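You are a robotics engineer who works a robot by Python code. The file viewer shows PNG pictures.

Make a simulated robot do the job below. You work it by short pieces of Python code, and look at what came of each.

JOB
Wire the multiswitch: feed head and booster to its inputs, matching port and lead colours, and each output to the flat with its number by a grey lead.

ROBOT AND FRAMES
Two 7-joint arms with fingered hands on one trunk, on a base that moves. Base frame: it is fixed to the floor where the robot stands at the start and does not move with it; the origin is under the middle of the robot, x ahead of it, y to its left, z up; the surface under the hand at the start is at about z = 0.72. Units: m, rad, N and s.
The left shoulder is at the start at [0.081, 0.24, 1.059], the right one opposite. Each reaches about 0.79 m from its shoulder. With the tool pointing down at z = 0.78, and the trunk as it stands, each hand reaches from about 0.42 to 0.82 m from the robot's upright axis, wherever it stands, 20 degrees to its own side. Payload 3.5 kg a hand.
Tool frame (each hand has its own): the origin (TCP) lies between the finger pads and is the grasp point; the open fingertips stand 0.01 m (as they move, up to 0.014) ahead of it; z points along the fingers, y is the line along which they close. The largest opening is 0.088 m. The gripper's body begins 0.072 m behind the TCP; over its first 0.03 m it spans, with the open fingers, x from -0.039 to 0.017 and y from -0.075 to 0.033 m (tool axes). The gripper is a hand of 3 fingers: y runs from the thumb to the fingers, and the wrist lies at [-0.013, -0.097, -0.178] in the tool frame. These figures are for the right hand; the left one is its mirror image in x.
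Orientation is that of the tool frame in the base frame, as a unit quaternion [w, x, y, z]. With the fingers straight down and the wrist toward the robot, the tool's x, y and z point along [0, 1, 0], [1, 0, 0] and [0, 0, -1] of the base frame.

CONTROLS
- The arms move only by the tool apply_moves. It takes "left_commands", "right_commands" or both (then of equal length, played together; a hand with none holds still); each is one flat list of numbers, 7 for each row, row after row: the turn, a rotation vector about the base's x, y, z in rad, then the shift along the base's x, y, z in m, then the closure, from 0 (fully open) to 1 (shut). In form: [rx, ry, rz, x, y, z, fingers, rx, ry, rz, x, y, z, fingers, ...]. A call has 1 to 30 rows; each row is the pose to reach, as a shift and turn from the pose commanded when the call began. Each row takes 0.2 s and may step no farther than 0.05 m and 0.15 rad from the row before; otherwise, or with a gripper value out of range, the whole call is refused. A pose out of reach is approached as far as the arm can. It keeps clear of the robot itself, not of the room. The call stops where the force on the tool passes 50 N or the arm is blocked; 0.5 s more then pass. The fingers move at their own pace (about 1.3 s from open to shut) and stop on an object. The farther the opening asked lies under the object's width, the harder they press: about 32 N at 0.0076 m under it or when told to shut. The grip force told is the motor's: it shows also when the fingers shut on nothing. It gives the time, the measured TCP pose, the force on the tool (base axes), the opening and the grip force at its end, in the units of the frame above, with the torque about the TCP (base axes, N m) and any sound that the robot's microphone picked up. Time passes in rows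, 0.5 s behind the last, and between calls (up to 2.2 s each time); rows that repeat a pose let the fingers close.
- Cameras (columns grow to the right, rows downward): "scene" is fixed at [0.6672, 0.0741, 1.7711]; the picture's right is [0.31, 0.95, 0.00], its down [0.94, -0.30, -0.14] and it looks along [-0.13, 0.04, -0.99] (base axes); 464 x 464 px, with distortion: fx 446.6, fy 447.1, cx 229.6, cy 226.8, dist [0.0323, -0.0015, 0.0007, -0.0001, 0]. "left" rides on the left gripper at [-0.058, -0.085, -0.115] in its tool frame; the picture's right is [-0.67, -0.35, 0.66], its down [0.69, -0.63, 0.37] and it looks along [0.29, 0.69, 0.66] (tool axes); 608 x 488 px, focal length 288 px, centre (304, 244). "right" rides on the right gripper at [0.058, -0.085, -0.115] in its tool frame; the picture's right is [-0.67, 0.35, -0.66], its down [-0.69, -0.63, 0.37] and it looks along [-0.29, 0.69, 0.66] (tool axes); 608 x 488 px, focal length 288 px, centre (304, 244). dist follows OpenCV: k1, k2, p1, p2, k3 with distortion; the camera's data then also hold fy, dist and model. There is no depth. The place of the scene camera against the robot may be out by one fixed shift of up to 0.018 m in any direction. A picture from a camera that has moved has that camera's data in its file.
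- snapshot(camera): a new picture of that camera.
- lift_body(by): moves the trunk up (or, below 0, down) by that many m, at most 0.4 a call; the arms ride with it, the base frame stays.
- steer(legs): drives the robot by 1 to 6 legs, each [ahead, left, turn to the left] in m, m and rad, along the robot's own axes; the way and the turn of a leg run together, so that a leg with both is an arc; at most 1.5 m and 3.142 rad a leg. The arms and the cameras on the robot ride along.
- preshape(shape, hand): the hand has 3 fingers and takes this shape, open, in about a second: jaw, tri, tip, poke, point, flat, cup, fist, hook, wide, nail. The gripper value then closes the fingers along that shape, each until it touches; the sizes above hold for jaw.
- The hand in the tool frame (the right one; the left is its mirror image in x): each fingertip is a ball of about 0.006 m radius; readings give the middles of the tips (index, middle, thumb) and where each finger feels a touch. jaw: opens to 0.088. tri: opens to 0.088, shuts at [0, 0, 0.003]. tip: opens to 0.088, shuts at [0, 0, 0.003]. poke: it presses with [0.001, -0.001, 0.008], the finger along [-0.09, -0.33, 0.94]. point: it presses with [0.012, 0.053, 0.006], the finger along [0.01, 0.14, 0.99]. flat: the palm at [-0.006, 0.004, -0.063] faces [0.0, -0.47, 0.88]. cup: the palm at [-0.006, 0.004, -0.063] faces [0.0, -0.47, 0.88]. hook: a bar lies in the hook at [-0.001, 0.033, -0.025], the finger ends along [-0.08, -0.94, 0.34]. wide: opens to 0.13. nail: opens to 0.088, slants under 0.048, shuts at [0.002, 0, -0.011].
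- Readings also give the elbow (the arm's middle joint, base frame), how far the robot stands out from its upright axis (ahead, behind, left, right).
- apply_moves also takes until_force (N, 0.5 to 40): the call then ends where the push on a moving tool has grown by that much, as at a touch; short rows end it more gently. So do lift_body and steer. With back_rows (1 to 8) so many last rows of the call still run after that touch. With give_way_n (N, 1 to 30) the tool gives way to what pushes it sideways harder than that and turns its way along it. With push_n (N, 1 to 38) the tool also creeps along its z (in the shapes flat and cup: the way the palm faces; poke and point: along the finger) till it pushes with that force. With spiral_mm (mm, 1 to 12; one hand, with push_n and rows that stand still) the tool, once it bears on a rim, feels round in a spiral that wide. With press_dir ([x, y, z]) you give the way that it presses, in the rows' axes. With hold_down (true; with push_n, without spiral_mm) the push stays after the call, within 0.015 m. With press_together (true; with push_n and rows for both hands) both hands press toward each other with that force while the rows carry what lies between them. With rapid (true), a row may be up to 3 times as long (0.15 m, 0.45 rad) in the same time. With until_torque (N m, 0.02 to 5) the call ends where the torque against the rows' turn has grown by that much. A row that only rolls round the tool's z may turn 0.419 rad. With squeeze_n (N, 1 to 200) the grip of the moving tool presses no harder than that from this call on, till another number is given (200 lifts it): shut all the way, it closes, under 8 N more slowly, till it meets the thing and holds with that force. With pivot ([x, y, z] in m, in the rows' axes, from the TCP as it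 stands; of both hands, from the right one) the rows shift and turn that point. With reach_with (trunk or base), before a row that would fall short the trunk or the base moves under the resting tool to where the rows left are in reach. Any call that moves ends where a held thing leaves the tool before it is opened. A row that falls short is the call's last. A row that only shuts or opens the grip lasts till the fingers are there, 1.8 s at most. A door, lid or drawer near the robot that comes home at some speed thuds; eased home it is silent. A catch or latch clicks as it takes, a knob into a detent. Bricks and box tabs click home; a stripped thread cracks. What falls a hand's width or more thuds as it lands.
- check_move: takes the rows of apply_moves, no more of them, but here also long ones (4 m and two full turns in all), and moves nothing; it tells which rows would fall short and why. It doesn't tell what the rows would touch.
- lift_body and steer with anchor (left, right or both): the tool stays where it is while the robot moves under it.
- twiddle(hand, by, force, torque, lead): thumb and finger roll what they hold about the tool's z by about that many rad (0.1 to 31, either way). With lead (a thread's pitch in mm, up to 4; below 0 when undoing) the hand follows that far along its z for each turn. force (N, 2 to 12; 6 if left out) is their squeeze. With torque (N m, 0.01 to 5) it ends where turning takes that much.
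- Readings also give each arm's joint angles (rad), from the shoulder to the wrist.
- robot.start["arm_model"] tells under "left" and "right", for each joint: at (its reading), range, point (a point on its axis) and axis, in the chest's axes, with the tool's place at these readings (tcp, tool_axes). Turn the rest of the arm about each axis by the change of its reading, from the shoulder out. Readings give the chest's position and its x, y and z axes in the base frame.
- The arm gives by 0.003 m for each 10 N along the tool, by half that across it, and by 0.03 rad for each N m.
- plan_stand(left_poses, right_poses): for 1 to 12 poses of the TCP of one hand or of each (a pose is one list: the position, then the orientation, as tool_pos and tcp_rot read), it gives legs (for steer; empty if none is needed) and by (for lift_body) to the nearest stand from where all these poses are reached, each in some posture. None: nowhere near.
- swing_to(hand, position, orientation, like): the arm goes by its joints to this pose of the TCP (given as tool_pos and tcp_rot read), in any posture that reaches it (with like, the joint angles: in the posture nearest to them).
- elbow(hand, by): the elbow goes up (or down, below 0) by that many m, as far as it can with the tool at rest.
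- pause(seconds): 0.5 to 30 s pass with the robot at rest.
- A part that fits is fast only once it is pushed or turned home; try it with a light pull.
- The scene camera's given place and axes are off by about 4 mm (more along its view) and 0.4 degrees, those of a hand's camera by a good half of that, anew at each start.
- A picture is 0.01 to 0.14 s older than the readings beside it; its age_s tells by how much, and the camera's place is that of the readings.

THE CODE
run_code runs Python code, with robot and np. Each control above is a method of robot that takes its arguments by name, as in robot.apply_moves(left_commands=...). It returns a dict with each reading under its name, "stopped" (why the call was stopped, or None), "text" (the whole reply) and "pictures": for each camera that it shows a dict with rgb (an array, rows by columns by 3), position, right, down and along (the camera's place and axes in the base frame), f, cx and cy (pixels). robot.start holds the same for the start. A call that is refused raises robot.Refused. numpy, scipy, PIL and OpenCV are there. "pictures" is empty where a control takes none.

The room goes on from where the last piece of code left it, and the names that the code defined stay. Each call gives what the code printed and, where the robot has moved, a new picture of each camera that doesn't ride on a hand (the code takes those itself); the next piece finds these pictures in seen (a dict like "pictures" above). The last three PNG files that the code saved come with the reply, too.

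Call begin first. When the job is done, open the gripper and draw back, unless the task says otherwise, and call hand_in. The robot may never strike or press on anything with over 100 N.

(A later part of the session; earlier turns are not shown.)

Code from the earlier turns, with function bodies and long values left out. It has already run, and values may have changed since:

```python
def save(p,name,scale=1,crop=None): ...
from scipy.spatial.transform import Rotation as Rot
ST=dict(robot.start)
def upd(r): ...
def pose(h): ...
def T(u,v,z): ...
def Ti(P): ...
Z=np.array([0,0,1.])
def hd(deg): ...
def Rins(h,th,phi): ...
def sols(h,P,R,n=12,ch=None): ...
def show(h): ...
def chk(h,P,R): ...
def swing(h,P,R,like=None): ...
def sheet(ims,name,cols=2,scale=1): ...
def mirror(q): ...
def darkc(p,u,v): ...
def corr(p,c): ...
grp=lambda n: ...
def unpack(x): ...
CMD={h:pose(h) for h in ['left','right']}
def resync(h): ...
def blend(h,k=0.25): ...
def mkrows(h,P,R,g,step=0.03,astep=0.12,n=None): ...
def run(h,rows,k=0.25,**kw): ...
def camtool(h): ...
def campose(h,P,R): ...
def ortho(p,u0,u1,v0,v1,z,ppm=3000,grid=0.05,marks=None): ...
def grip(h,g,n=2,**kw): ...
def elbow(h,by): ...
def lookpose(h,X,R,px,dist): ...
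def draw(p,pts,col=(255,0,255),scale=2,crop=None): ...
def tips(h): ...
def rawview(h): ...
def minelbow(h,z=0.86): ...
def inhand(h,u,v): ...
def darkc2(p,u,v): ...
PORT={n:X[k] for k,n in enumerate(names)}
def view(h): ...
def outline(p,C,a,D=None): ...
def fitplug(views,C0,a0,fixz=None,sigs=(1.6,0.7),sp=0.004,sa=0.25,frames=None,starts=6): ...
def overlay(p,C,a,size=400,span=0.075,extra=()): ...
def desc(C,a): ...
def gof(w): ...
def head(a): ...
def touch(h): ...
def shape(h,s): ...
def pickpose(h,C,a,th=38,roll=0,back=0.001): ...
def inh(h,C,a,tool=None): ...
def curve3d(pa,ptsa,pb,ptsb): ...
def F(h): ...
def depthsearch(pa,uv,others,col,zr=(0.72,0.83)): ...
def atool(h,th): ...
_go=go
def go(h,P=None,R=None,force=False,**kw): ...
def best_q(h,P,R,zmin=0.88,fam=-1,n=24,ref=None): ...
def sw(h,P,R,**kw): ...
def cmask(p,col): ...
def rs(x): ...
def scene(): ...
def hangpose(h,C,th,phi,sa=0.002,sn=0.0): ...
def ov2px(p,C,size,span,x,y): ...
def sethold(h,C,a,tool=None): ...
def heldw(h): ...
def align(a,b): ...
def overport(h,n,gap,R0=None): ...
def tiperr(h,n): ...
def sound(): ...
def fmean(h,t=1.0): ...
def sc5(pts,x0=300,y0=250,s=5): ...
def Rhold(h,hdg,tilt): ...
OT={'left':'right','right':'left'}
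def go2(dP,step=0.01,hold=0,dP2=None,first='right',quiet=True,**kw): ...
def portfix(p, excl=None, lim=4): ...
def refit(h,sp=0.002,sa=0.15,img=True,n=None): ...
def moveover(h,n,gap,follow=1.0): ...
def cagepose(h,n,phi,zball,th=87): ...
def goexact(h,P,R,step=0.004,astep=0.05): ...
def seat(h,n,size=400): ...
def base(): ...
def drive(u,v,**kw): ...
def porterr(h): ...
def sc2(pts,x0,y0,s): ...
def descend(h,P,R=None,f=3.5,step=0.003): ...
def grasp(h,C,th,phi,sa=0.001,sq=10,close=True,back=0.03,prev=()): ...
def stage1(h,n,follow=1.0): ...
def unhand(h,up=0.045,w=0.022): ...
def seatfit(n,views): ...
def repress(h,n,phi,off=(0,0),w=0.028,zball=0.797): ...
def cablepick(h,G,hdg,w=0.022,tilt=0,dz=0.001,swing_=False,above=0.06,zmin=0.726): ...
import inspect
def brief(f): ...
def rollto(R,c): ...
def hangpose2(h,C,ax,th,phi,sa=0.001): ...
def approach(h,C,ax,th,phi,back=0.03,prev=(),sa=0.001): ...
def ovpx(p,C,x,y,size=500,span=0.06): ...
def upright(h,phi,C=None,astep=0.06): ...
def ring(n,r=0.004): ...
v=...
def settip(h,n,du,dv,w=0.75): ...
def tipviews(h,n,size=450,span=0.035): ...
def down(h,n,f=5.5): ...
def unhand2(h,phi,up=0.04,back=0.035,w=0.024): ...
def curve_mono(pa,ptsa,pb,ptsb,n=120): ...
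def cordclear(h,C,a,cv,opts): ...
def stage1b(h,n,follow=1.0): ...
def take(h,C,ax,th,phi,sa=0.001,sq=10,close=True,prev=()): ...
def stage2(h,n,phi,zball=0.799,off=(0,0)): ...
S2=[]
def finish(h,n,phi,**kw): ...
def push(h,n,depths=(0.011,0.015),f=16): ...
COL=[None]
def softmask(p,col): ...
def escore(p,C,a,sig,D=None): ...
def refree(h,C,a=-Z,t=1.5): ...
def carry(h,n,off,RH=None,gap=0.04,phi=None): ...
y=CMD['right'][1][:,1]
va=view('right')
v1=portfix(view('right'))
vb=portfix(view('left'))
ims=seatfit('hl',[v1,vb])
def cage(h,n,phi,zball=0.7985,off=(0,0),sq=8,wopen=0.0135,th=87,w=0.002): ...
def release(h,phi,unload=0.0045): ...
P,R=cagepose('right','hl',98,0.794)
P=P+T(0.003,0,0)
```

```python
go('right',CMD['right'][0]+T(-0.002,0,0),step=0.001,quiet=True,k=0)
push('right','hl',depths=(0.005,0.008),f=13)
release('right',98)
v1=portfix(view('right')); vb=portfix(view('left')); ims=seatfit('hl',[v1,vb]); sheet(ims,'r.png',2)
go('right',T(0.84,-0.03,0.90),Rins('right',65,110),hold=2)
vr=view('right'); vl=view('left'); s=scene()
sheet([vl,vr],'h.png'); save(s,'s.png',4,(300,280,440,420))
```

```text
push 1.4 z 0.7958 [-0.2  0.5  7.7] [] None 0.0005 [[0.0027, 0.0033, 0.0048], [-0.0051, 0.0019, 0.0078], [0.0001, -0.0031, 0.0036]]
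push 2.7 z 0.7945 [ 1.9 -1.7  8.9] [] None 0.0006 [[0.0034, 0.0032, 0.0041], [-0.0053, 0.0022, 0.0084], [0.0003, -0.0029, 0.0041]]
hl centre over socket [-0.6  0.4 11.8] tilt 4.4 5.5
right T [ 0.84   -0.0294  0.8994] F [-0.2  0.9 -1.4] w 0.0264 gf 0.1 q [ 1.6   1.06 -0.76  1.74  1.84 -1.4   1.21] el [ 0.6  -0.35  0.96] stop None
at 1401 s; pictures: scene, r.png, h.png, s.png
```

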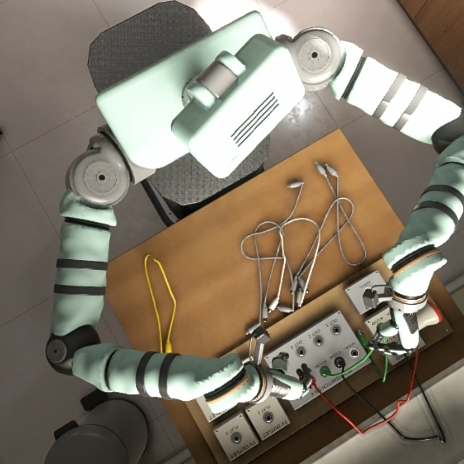

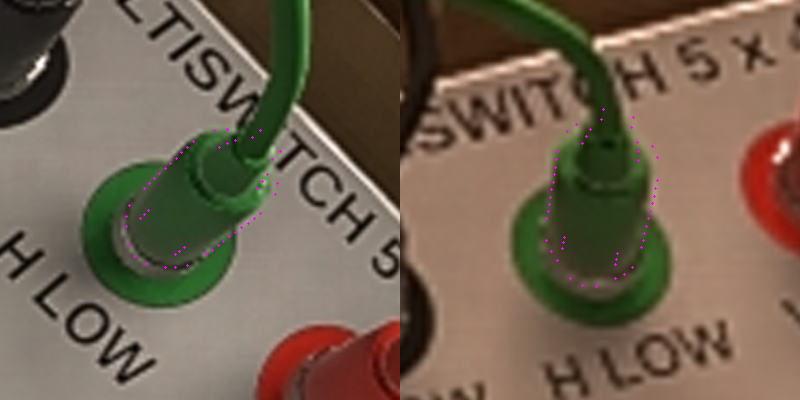

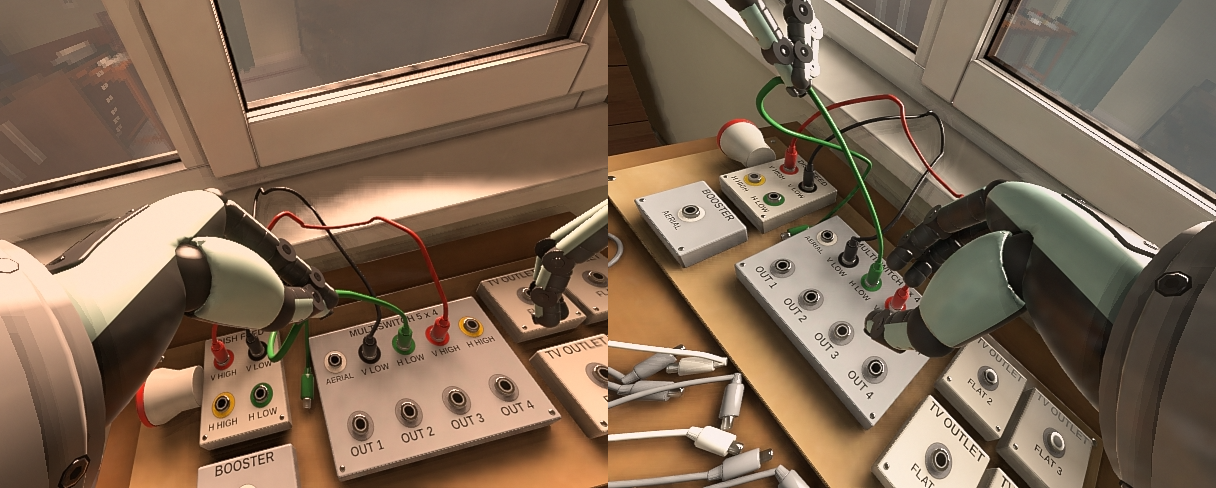

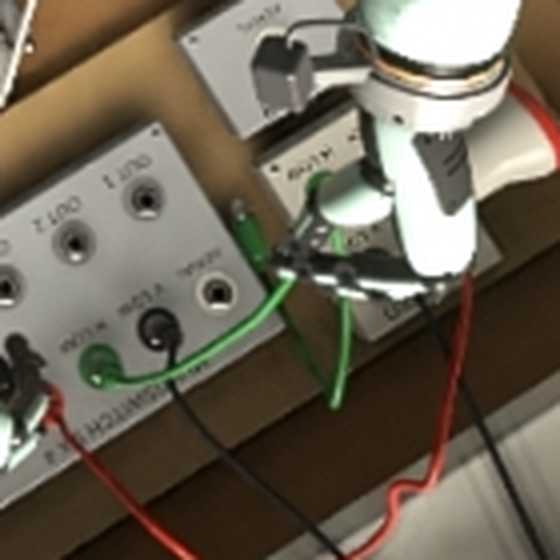

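```python
save(vr,'a.png',4,(130,60,300,260)); save(vl,'b.png',4,(250,290,350,420))
```

```text
at 1401 s; pictures: a.png, b.png
```

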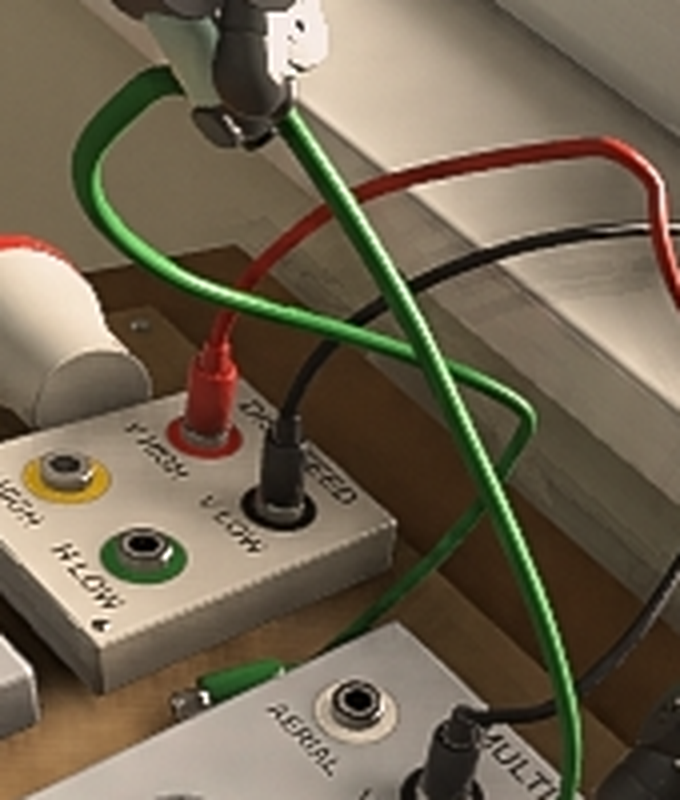

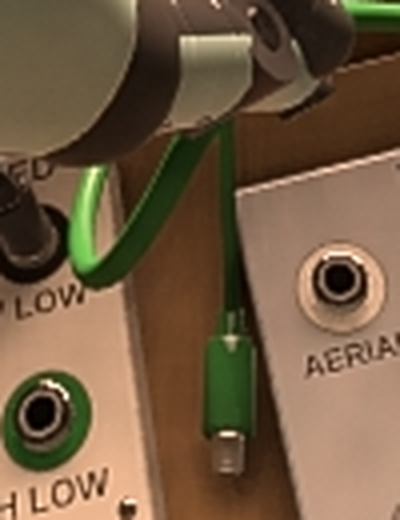

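```python
go('right',T(0.80,-0.10,0.90),Rins('right',65,110),quiet=True)
go('left',T(0.825,0.09,0.89),Rins('left',65,-75),step=0.008,astep=0.05,until_force=4,quiet=True)
v0=view('right')
go('left',T(0.80,0.085,0.81),Rins('left',72,-75),step=0.008,astep=0.05,until_force=4,hold=2)
vr=view('right'); vl=view('left')
sheet([v0,vr,vl],'h.png')
```

```text
left T [0.801  0.0826 0.8093] F [0.2 0.3 0.2] w 0.0 gf 19.5 q [ 1.75  0.87 -1.17  2.01  1.42 -1.82  2.46] el [0.64 0.41 0.96] stop None
at 1410 s; pictures: scene, h.png
```

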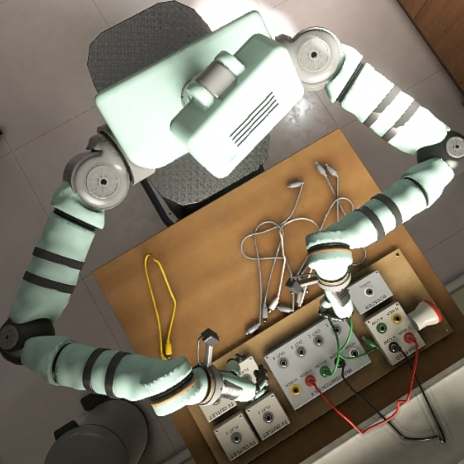

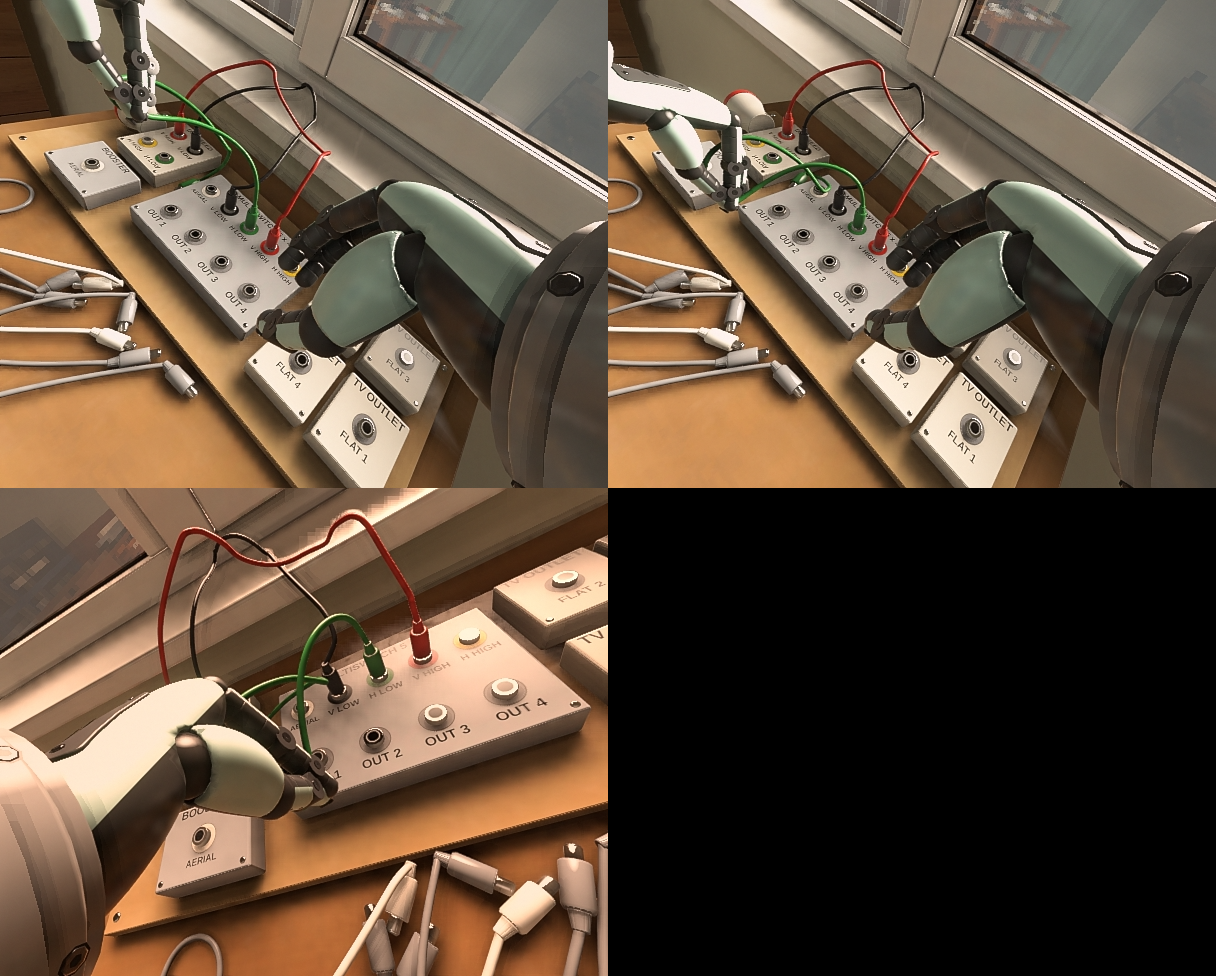

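```python
go('left',T(0.80,0.085,0.785),step=0.008,quiet=True,until_force=4)
grip('left',gof(0.035),n=4)
go('left',T(0.785,0.10,0.86),step=0.01,quiet=True)
go('left',T(0.80,0.24,0.88),Rins('left',55,-95),hold=3)
vr=view('right'); vl=view('left'); s=scene()
save(vl,'a.png',3,(280,100,608,350)); save(vr,'b.png',3,(50,80,330,300)); save(s,'s.png',5,(290,270,420,400))
```

```text
left T [0.7998 0.2388 0.8811] F [ 2.1 -3.9 -1.5] w 0.0358 gf 0.1 q [ 1.3   1.49 -0.67  2.02  1.81 -1.02  1.3 ] el [0.51 0.56 0.98] stop None
at 1418 s; pictures: scene, a.png, b.png, s.png
```

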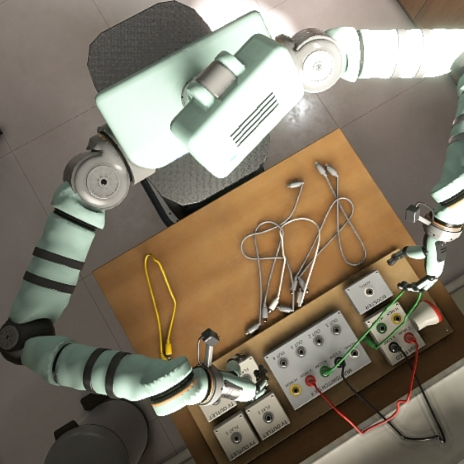

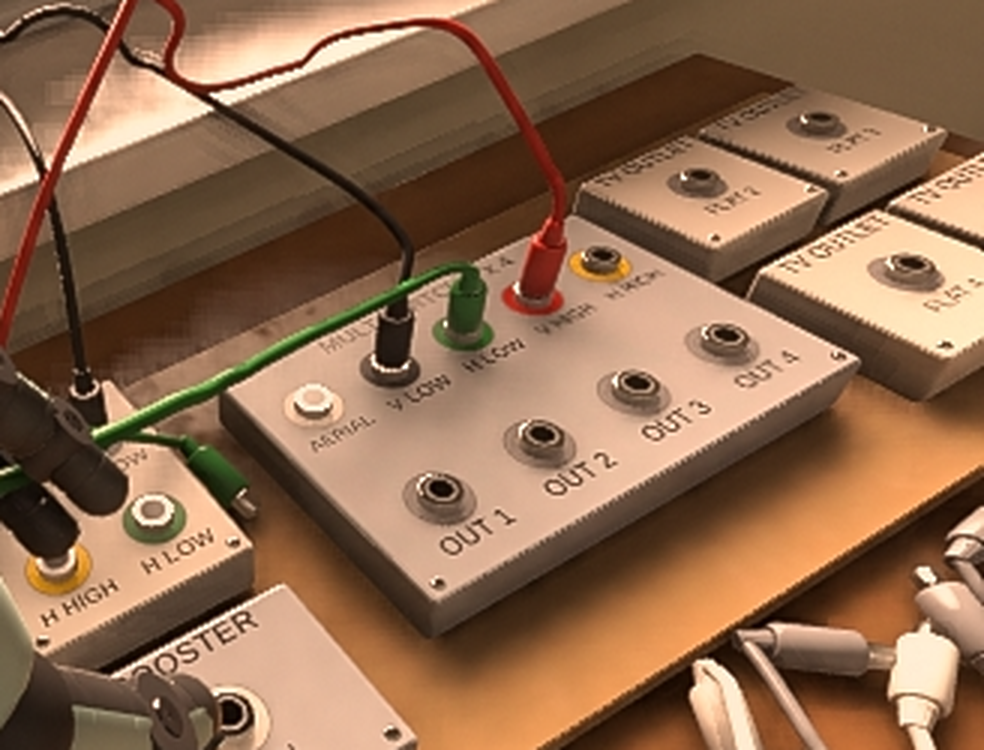

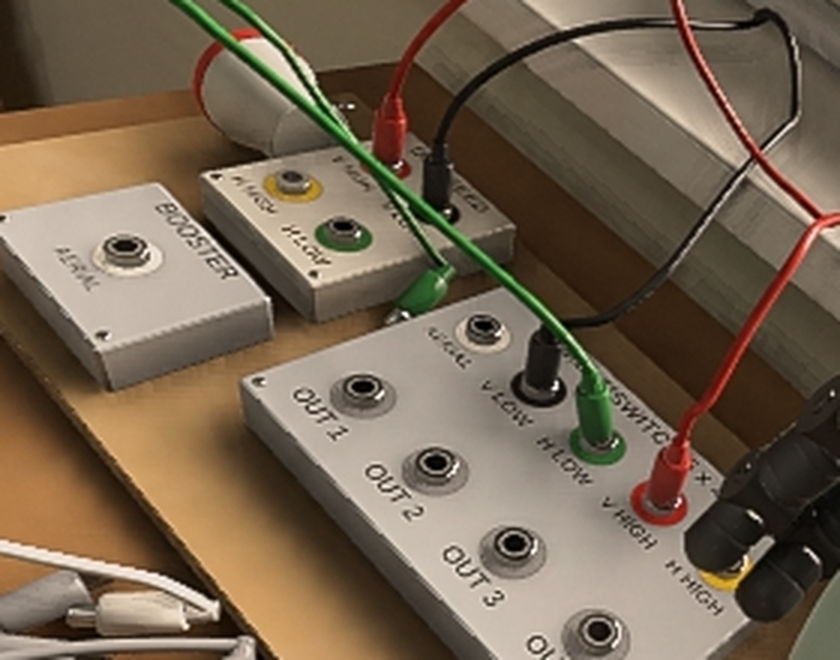

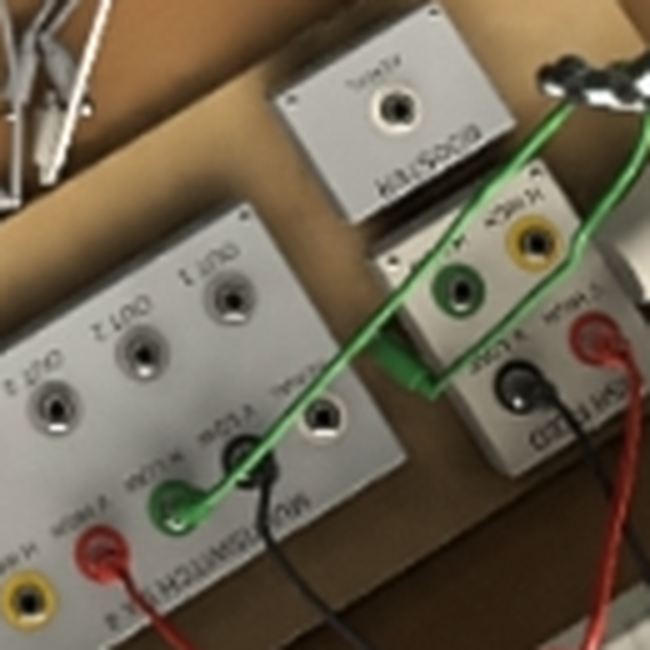

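```python
go('left',T(0.815,0.195,0.875),step=0.008,hold=2)
vr=view('right'); vl=view('left'); s=scene()
save(vl,'a.png',3,(200,150,560,400)); save(vr,'b.png',3,(0,0,330,270)); save(s,'s.png',5,(300,240,450,390))
```

```text
left T [0.8149 0.1944 0.8752] F [-0.1  0.4  0.4] w 0.0361 gf 0.1 q [ 1.4   1.33 -0.74  1.99  1.68 -1.1   1.46] el [0.55 0.53 0.96] stop None
at 1420 s; pictures: scene, a.png, b.png, s.png
```

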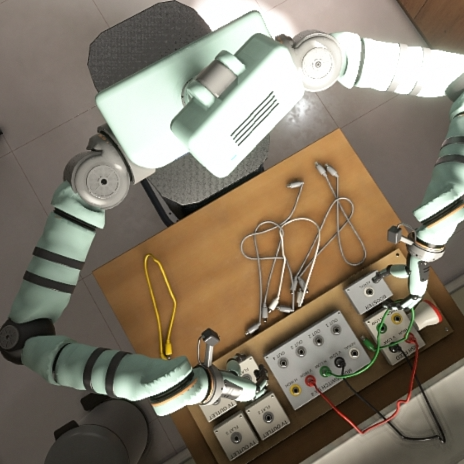

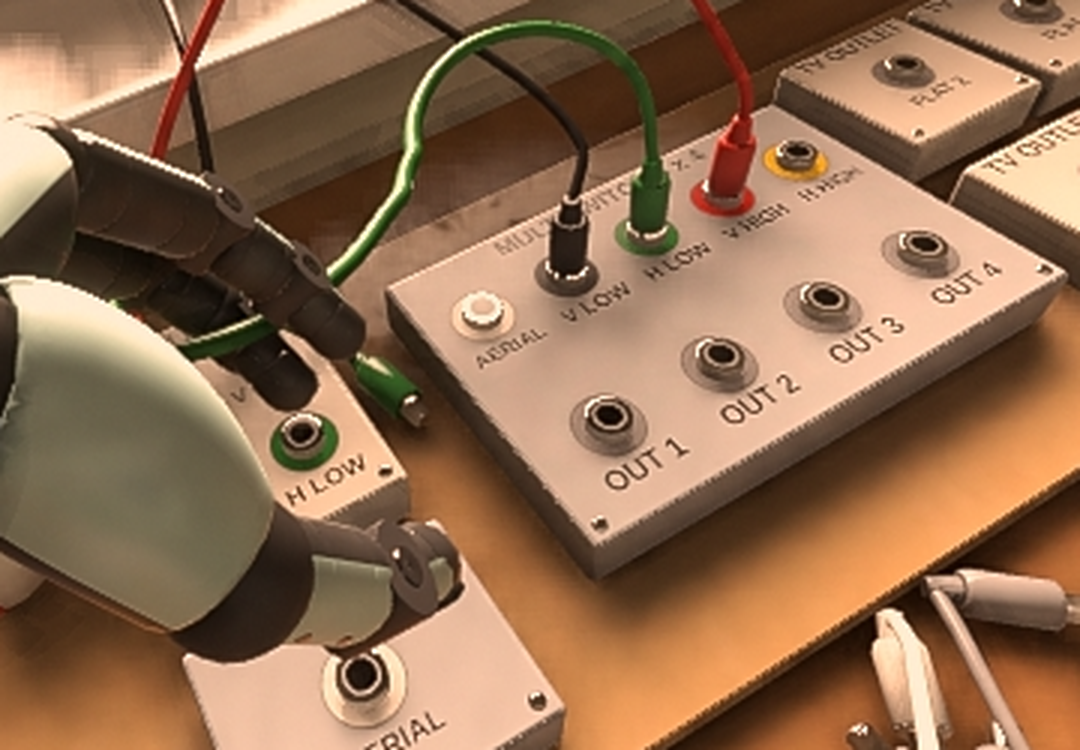

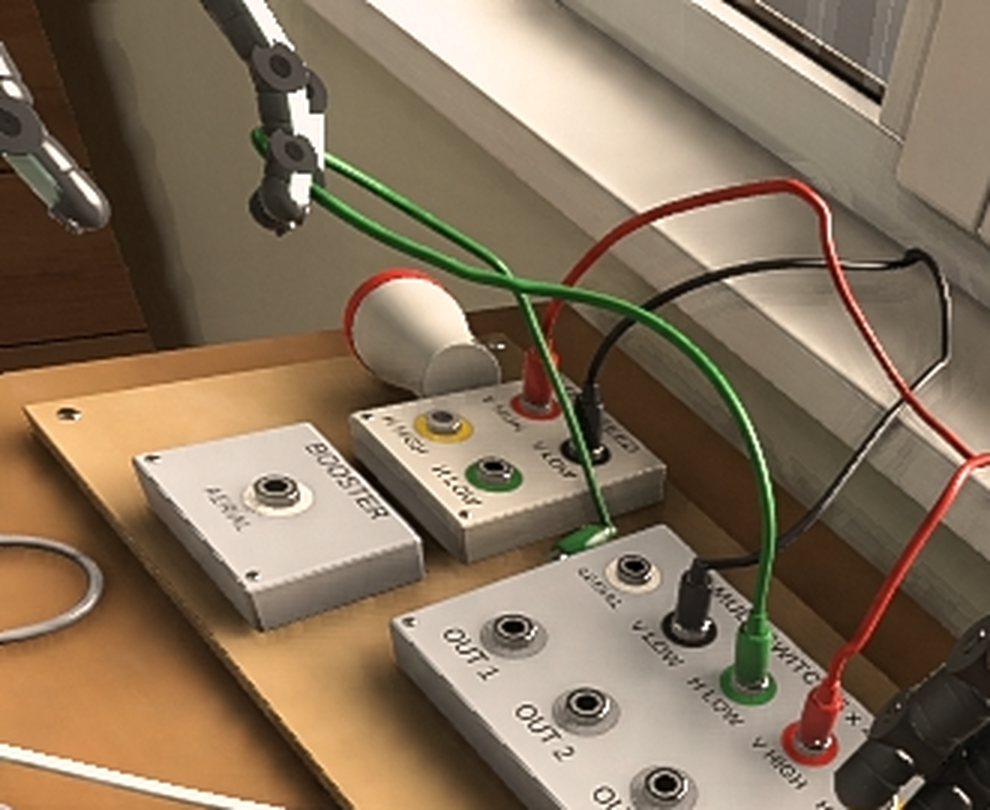

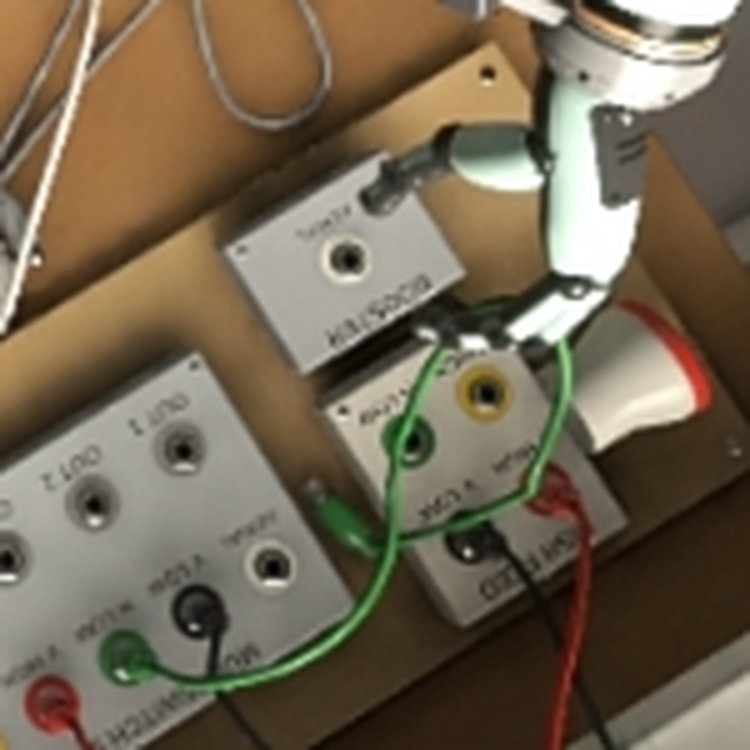

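```python
go('left',T(0.80,0.14,0.93),step=0.008,quiet=True,until_force=3)
go('left',T(0.785,0.11,0.965),Rins('left',50,-95),step=0.008,until_force=3,hold=3)
go('right',T(0.78,-0.06,0.90),Rins('right',40,85),quiet=True,hold=2)
vr=view('right'); vl=view('left'); s=scene()
sheet([vl,vr],'h.png'); save(s,'s.png',5,(300,240,450,390))
```

```text
left T [0.7856 0.1096 0.965 ] F [-0.1 -0.9 -0.2] w 0.0363 gf 0.0 q [ 1.7   1.2  -0.78  2.02  1.74 -1.28  1.81] el [0.59 0.49 1.  ] stop None
at 1430 s; pictures: scene, h.png, s.png
```

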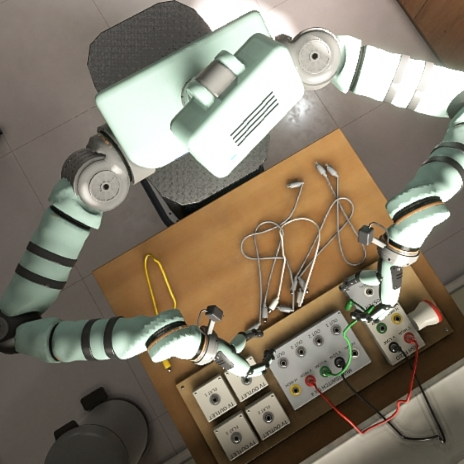

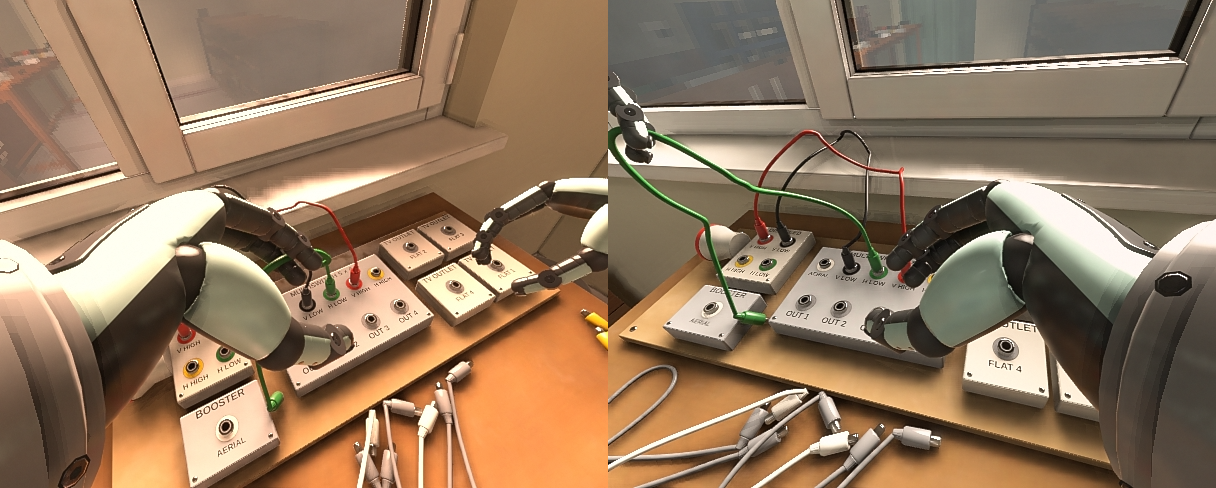

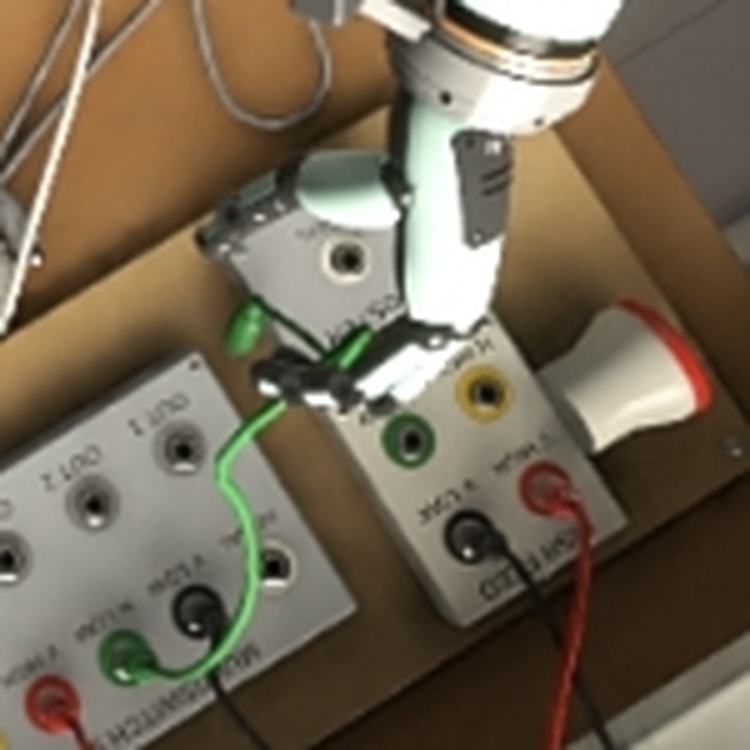

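```python
go('right',T(0.74,0.0,0.90),Rins('right',25,60),quiet=True,hold=2); vr2=view('right')
pts=[(6,145),(15,162),(40,185),(70,205),(98,221),(101,245),(110,275),(122,305)]
cw=[]
for uv in pts:
    X,c=depthsearch(vr,uv,[vr2],'g',zr=(0.73,0.99)); cw.append(X); print(uv,Ti(X),round(c,1))
sheet([draw(vr2,cw,scale=1)],'h.png',1)
```

```text
right T [ 0.7581 -0.0282  0.8998] F [ 0.9 -0.4 -0.3] w 0.0264 gf 0.1 q [ 0.97  0.77 -0.21  2.42  1.16 -1.72  2.3 ] el [ 0.54 -0.34  0.79] stop stopped in row 5 (right hand): the arm was blocked (forearm on something outside); the commanded pose is now the measured one
(6, 145) [0.8164 0.1399 0.9595] -2.0
(15, 162) [0.8135 0.1385 0.949 ] -1.4
(40, 185) [0.82   0.144  0.9275] -1.3
(70, 205) [0.8266 0.1393 0.906 ] -1.1
(98, 221) [0.836  0.1359 0.8835] -1.3
(101, 245) [0.8279 0.1397 0.862 ] -1.0
(110, 275) [0.8161 0.1358 0.8355] -1.0
(122, 305) [ 0.7225 -0.0401  0.958 ] -0.8
at 1434 s; pictures: scene, h.png
```

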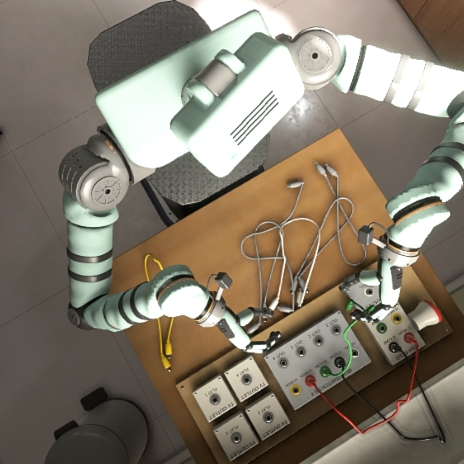

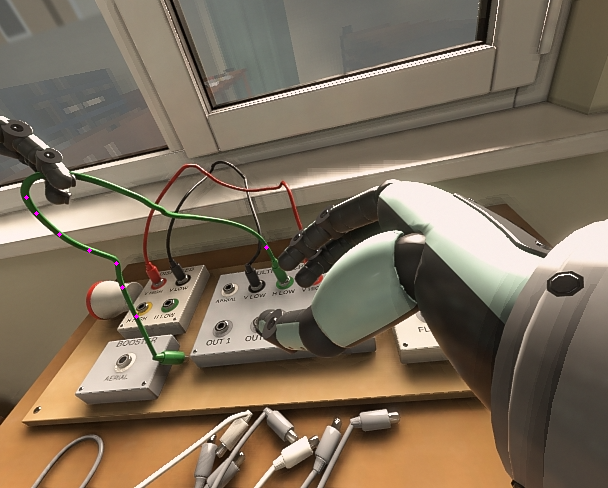

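```python
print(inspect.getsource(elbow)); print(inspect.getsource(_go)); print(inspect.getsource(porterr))
elbow('right',0.15); resync('right'); show('right')
v=view('right'); print(porterr(v))
```

```text
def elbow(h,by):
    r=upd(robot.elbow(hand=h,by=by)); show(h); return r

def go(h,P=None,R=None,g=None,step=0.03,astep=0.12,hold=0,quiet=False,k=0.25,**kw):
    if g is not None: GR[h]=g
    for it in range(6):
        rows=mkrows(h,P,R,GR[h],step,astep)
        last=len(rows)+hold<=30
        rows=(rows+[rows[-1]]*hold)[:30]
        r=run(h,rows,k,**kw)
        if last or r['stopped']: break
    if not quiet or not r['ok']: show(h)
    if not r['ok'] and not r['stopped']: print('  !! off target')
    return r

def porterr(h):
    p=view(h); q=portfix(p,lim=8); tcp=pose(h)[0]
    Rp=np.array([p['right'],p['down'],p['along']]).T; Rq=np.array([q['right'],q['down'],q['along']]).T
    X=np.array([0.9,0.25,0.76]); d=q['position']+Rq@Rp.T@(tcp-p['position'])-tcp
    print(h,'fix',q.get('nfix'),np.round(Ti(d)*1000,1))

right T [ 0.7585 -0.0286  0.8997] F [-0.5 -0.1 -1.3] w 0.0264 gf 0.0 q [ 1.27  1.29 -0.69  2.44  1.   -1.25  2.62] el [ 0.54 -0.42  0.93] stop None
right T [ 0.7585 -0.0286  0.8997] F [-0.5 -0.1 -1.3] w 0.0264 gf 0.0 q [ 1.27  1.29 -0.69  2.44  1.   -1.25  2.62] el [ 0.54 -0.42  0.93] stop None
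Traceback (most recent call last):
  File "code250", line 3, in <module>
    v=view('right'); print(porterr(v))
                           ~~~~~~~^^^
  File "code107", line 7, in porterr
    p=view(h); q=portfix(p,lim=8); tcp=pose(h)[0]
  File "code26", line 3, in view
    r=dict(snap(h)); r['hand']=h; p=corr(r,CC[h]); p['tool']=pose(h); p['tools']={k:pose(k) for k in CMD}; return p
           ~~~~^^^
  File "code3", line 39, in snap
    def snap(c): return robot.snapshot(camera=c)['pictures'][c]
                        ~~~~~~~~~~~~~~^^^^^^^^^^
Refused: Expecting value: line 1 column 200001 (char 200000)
at 1436 s; pictures: scene
```

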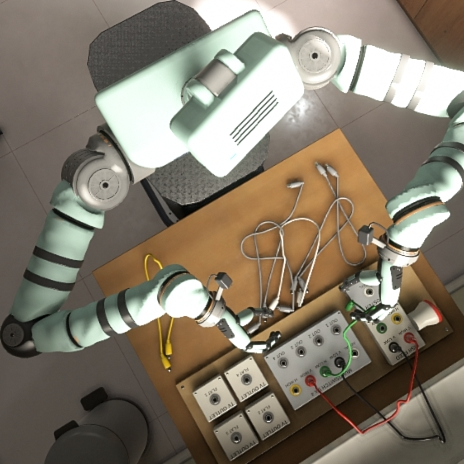

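```python
porterr('right'); porterr('left')
def go(h,P=None,R=None,force=False,**kw):
    if not force:
        c=chk(h,P,R)
        if 'every row' not in c: print('REFUSED',c); raise RuntimeError('short')
    P0,R0=CMD[h]; P1=P0 if P is None else np.array(P,float); R1=R0 if R is None else R
    rv=Rot.from_matrix(R1@R0.T).as_rotvec()
    n=int(np.ceil(max(np.linalg.norm(P1-P0)/0.07,np.linalg.norm(rv)/0.25)))
    if n>1:
        k2=dict(kw); k2['hold']=0; k2['quiet']=True
        for i in range(1,n):
            if ST[h+'_elbow'][2]<0.885: upd(robot.elbow(hand=h,by=float(0.94-ST[h+'_elbow'][2])))
            r=_go(h,P0+(P1-P0)*i/n,Rot.from_rotvec(rv*i/n).as_matrix()@R0,**k2)
            if r['stopped']: return r
    if ST[h+'_elbow'][2]<(0.885 if n>1 else 0.84): upd(robot.elbow(hand=h,by=float(0.94-ST[h+'_elbow'][2])))
    return _go(h,P1,R1,**kw)
for th,phi in ((20,80),(25,90),(30,100)):
    R=Rins('right',th,phi); print(th,phi,chk('right',T(0.822,0.142,0.92),R)[:100],best_q('right',T(0.822,0.142,0.92),R,n=8)[1:])
```

```text
right fix 2 [-0.5  0.5 -0.2]
left fix 6 [ 0.3 -0.  -0.2]
20 80 every row is in reach (np.float64(0.4315879421915252), array([ 1.5133,  0.7267, -0.8942,  1.9532,  0.7366, -1.0788,  2.5704]), array([ 0.6352, -0.2791,  0.8894]))
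25 90 every row is in reach (np.float64(0.6437757967963169), array([ 1.6421,  0.8275, -1.0077,  1.8695,  0.9664, -0.8315,  2.2897]), array([ 0.6387, -0.2938,  0.933 ]))
30 100 every row is in reach (np.float64(0.7017610691751678), array([ 1.5863,  0.7633, -0.8576,  1.7501,  1.3468, -0.8772,  1.7704]), array([ 0.6399, -0.2828,  0.9145]))
at 1436 s; pictures: scene
```

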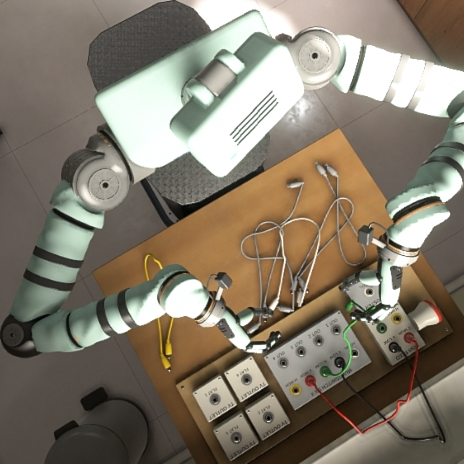

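```python
v3=view('right')
for uv in [(85,177),(105,185),(125,197),(145,208),(168,215),(200,215),(235,222)]:
    X,c=depthsearch(vr2,uv,[vr,vl],'g',zr=(0.80,0.99)); print(uv,Ti(X),round(c,1))
print([Ti(t) for t in tips('left')])
```

```text
(85, 177) [0.819  0.093  0.9635] -2.0
(105, 185) [0.8239 0.0881 0.9545] -1.2
(125, 197) [0.8275 0.0832 0.9425] -1.6
(145, 208) [0.8339 0.0792 0.929 ] -1.4
(168, 215) [0.8446 0.0729 0.915 ] -1.9
(200, 215) [0.8683 0.0617 0.898 ] -0.5
(235, 222) [0.9026 0.0495 0.8655] 1.4
[array([0.8085, 0.1006, 0.9671]), array([0.8095, 0.1125, 0.9577]), array([0.7606, 0.1106, 0.9639])]
at 1436 s; pictures: none, as the robot has not moved
```

```python
G=T(0.835,0.0785,0.927); R=Rins('right',30,110)
go('right',G-0.07*R[:,2],R,g=gof(0.03),quiet=True)
go('right',G-0.03*R[:,2],R,quiet=True,hold=2); v0=view('right')
go('right',G+0.001*R[:,2],R,step=0.008,quiet=True,hold=1); v1=view('right')
grip('right',1.0,n=4,squeeze_n=12); show('right'); print(ST['right_fingertips']); v2=view('right')
sheet([draw(v,[G],scale=2,crop=(150,170,400,400)) for v in (v0,v1,v2)],'h.png',3)
```

```text
right T [0.8338 0.0794 0.9269] F [-0.1  0.8  1. ] w 0.0002 gf 12.1 q [ 1.57  0.92 -0.83  1.65  1.93 -0.83  1.17] el [ 0.62 -0.33  0.93] stop None
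[[0.0084, -0.0006, 0.0027], [-0.0066, 0.0009, 0.0042], [0.0002, -0.0027, 0.0028]]
at 1445 s; pictures: scene, h.png
```

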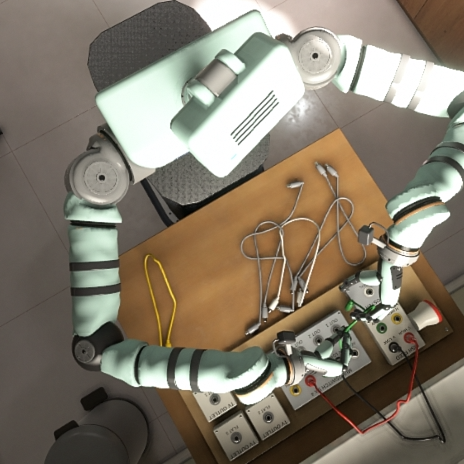

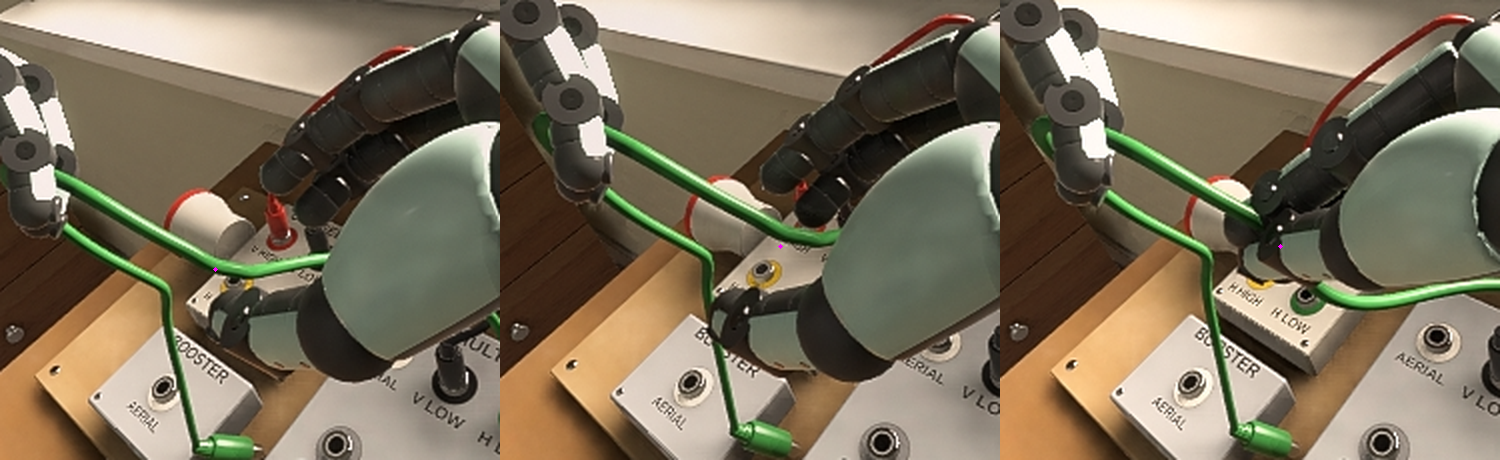

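```python
go('left',CMD['left'][0]+0.03*T(0.6,0.4,0.69),step=0.003,until_force=6); print(F('right')); v0=view('right')
go('left',CMD['left'][0]+0.025*T(0.55,0.5,0.67),step=0.003,until_force=6,hold=2); v1=view('right')
sheet([v0,v1],'h.png')
```

```text
left T [0.8038 0.1215 0.9827] F [-0.7 -2.9 -4.1] w 0.0362 gf 0.1 q [ 1.73  1.19 -0.77  1.92  1.82 -1.3   1.72] el [0.59 0.49 1.  ] stop None
[-0.6  2.8  3.7]
left T [0.8165 0.1338 1.0008] F [-1.2 -4.5 -5.3] w 0.036 gf 0.0 q [ 1.75  1.19 -0.76  1.84  1.89 -1.33  1.65] el [0.59 0.48 1.01] stop None
at 1452 s; pictures: scene, h.png
```

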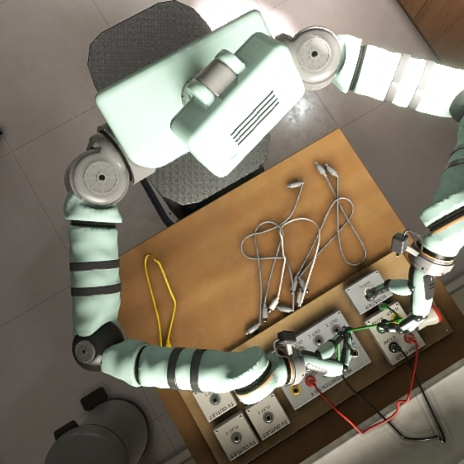

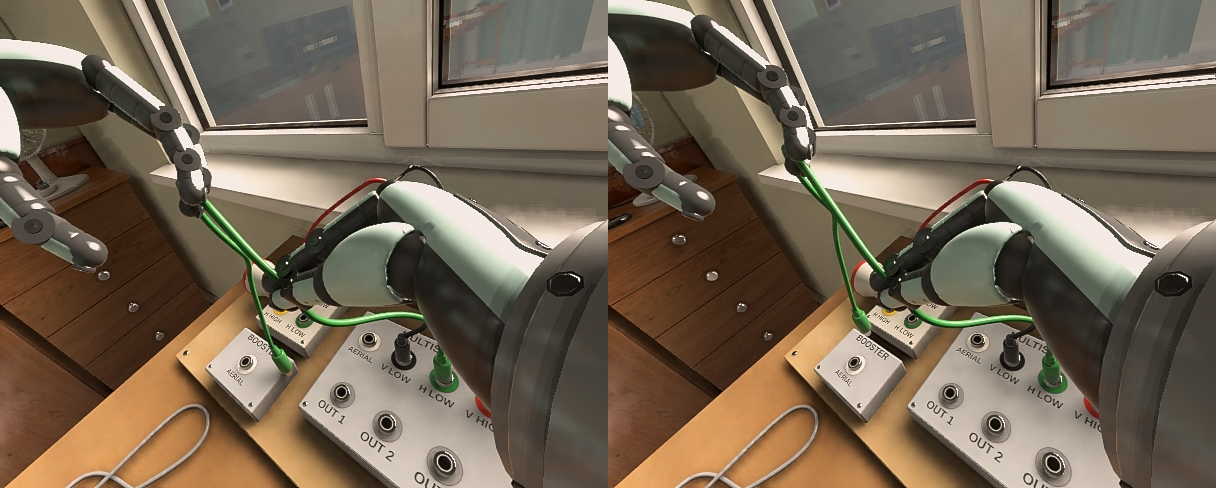

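```python
go('left',CMD['left'][0]+0.036*T(0.0,0.9,0.43),step=0.003,until_force=8); print(F('right'))
go('left',CMD['left'][0]-0.005*T(0.0,0.9,0.43),step=0.002,quiet=True,hold=2); print(F('right'))
v1=view('right'); v2=view('left'); sheet([v2,v1],'h.png'); print([Ti(t) for t in tips('left')],Ti(pose('right')[0]))
```

```text
left T [0.8157 0.1408 1.0045] F [-0.7 -3.5 -4. ] w 0.0353 gf 0.1 q [ 1.75  1.21 -0.75  1.84  1.91 -1.34  1.63] el [0.59 0.49 1.01] stop stopped in row 5 (left hand): the force on the tool changed by as much as was asked; the commanded pose now lies on the row's line, as far along as the tool got
[0.  3.7 4.8]
[ 0.1  0.2 -0.1]
[array([0.8389, 0.1254, 1.0044]), array([0.838 , 0.1378, 0.9947]), array([0.7913, 0.1372, 1.0016])] [0.8333 0.0805 0.9287]
at 1460 s; pictures: scene, h.png
```

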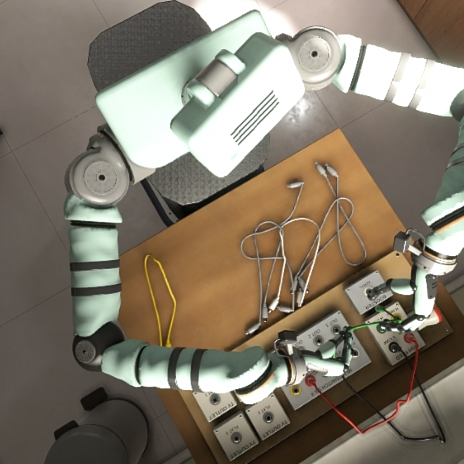

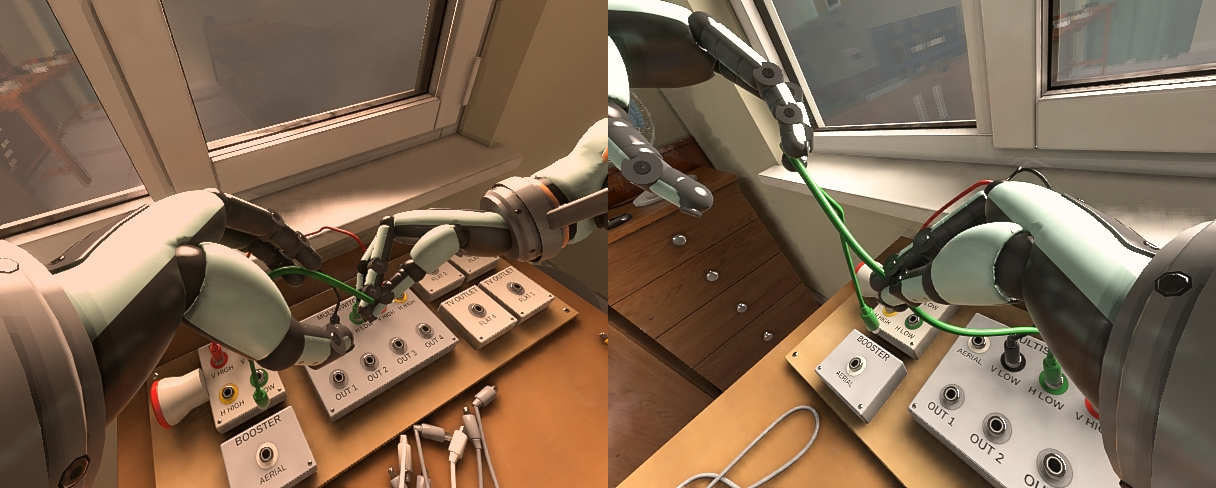

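```python
R=CMD['right'][1]
grip('right',gof(0.012),n=3); v0=view('right'); print(ST['right_fingertips'],touch('right'))
go('right',CMD['right'][0]+0.014*R[:,2],step=0.005,quiet=True)
grip('right',gof(0.0),n=3,squeeze_n=5); v1=view('right'); print(ST['right_fingertips'],touch('right'))
sheet([draw(v,[],scale=2,crop=(130,120,430,400)) for v in (v0,v1)],'h.png',2); save(view('left'),'a.png',3,(220,220,440,420))
```

```text
[[0.008, 0.0125, 0.0025], [-0.0076, 0.0118, 0.003], [0.0002, -0.0126, 0.0014]] None
[[0.0074, -0.0016, 0.0022], [-0.0082, 0.0009, 0.0036], [-0.0005, -0.0053, 0.0032]] None
at 1470 s; pictures: scene, h.png, a.png
```

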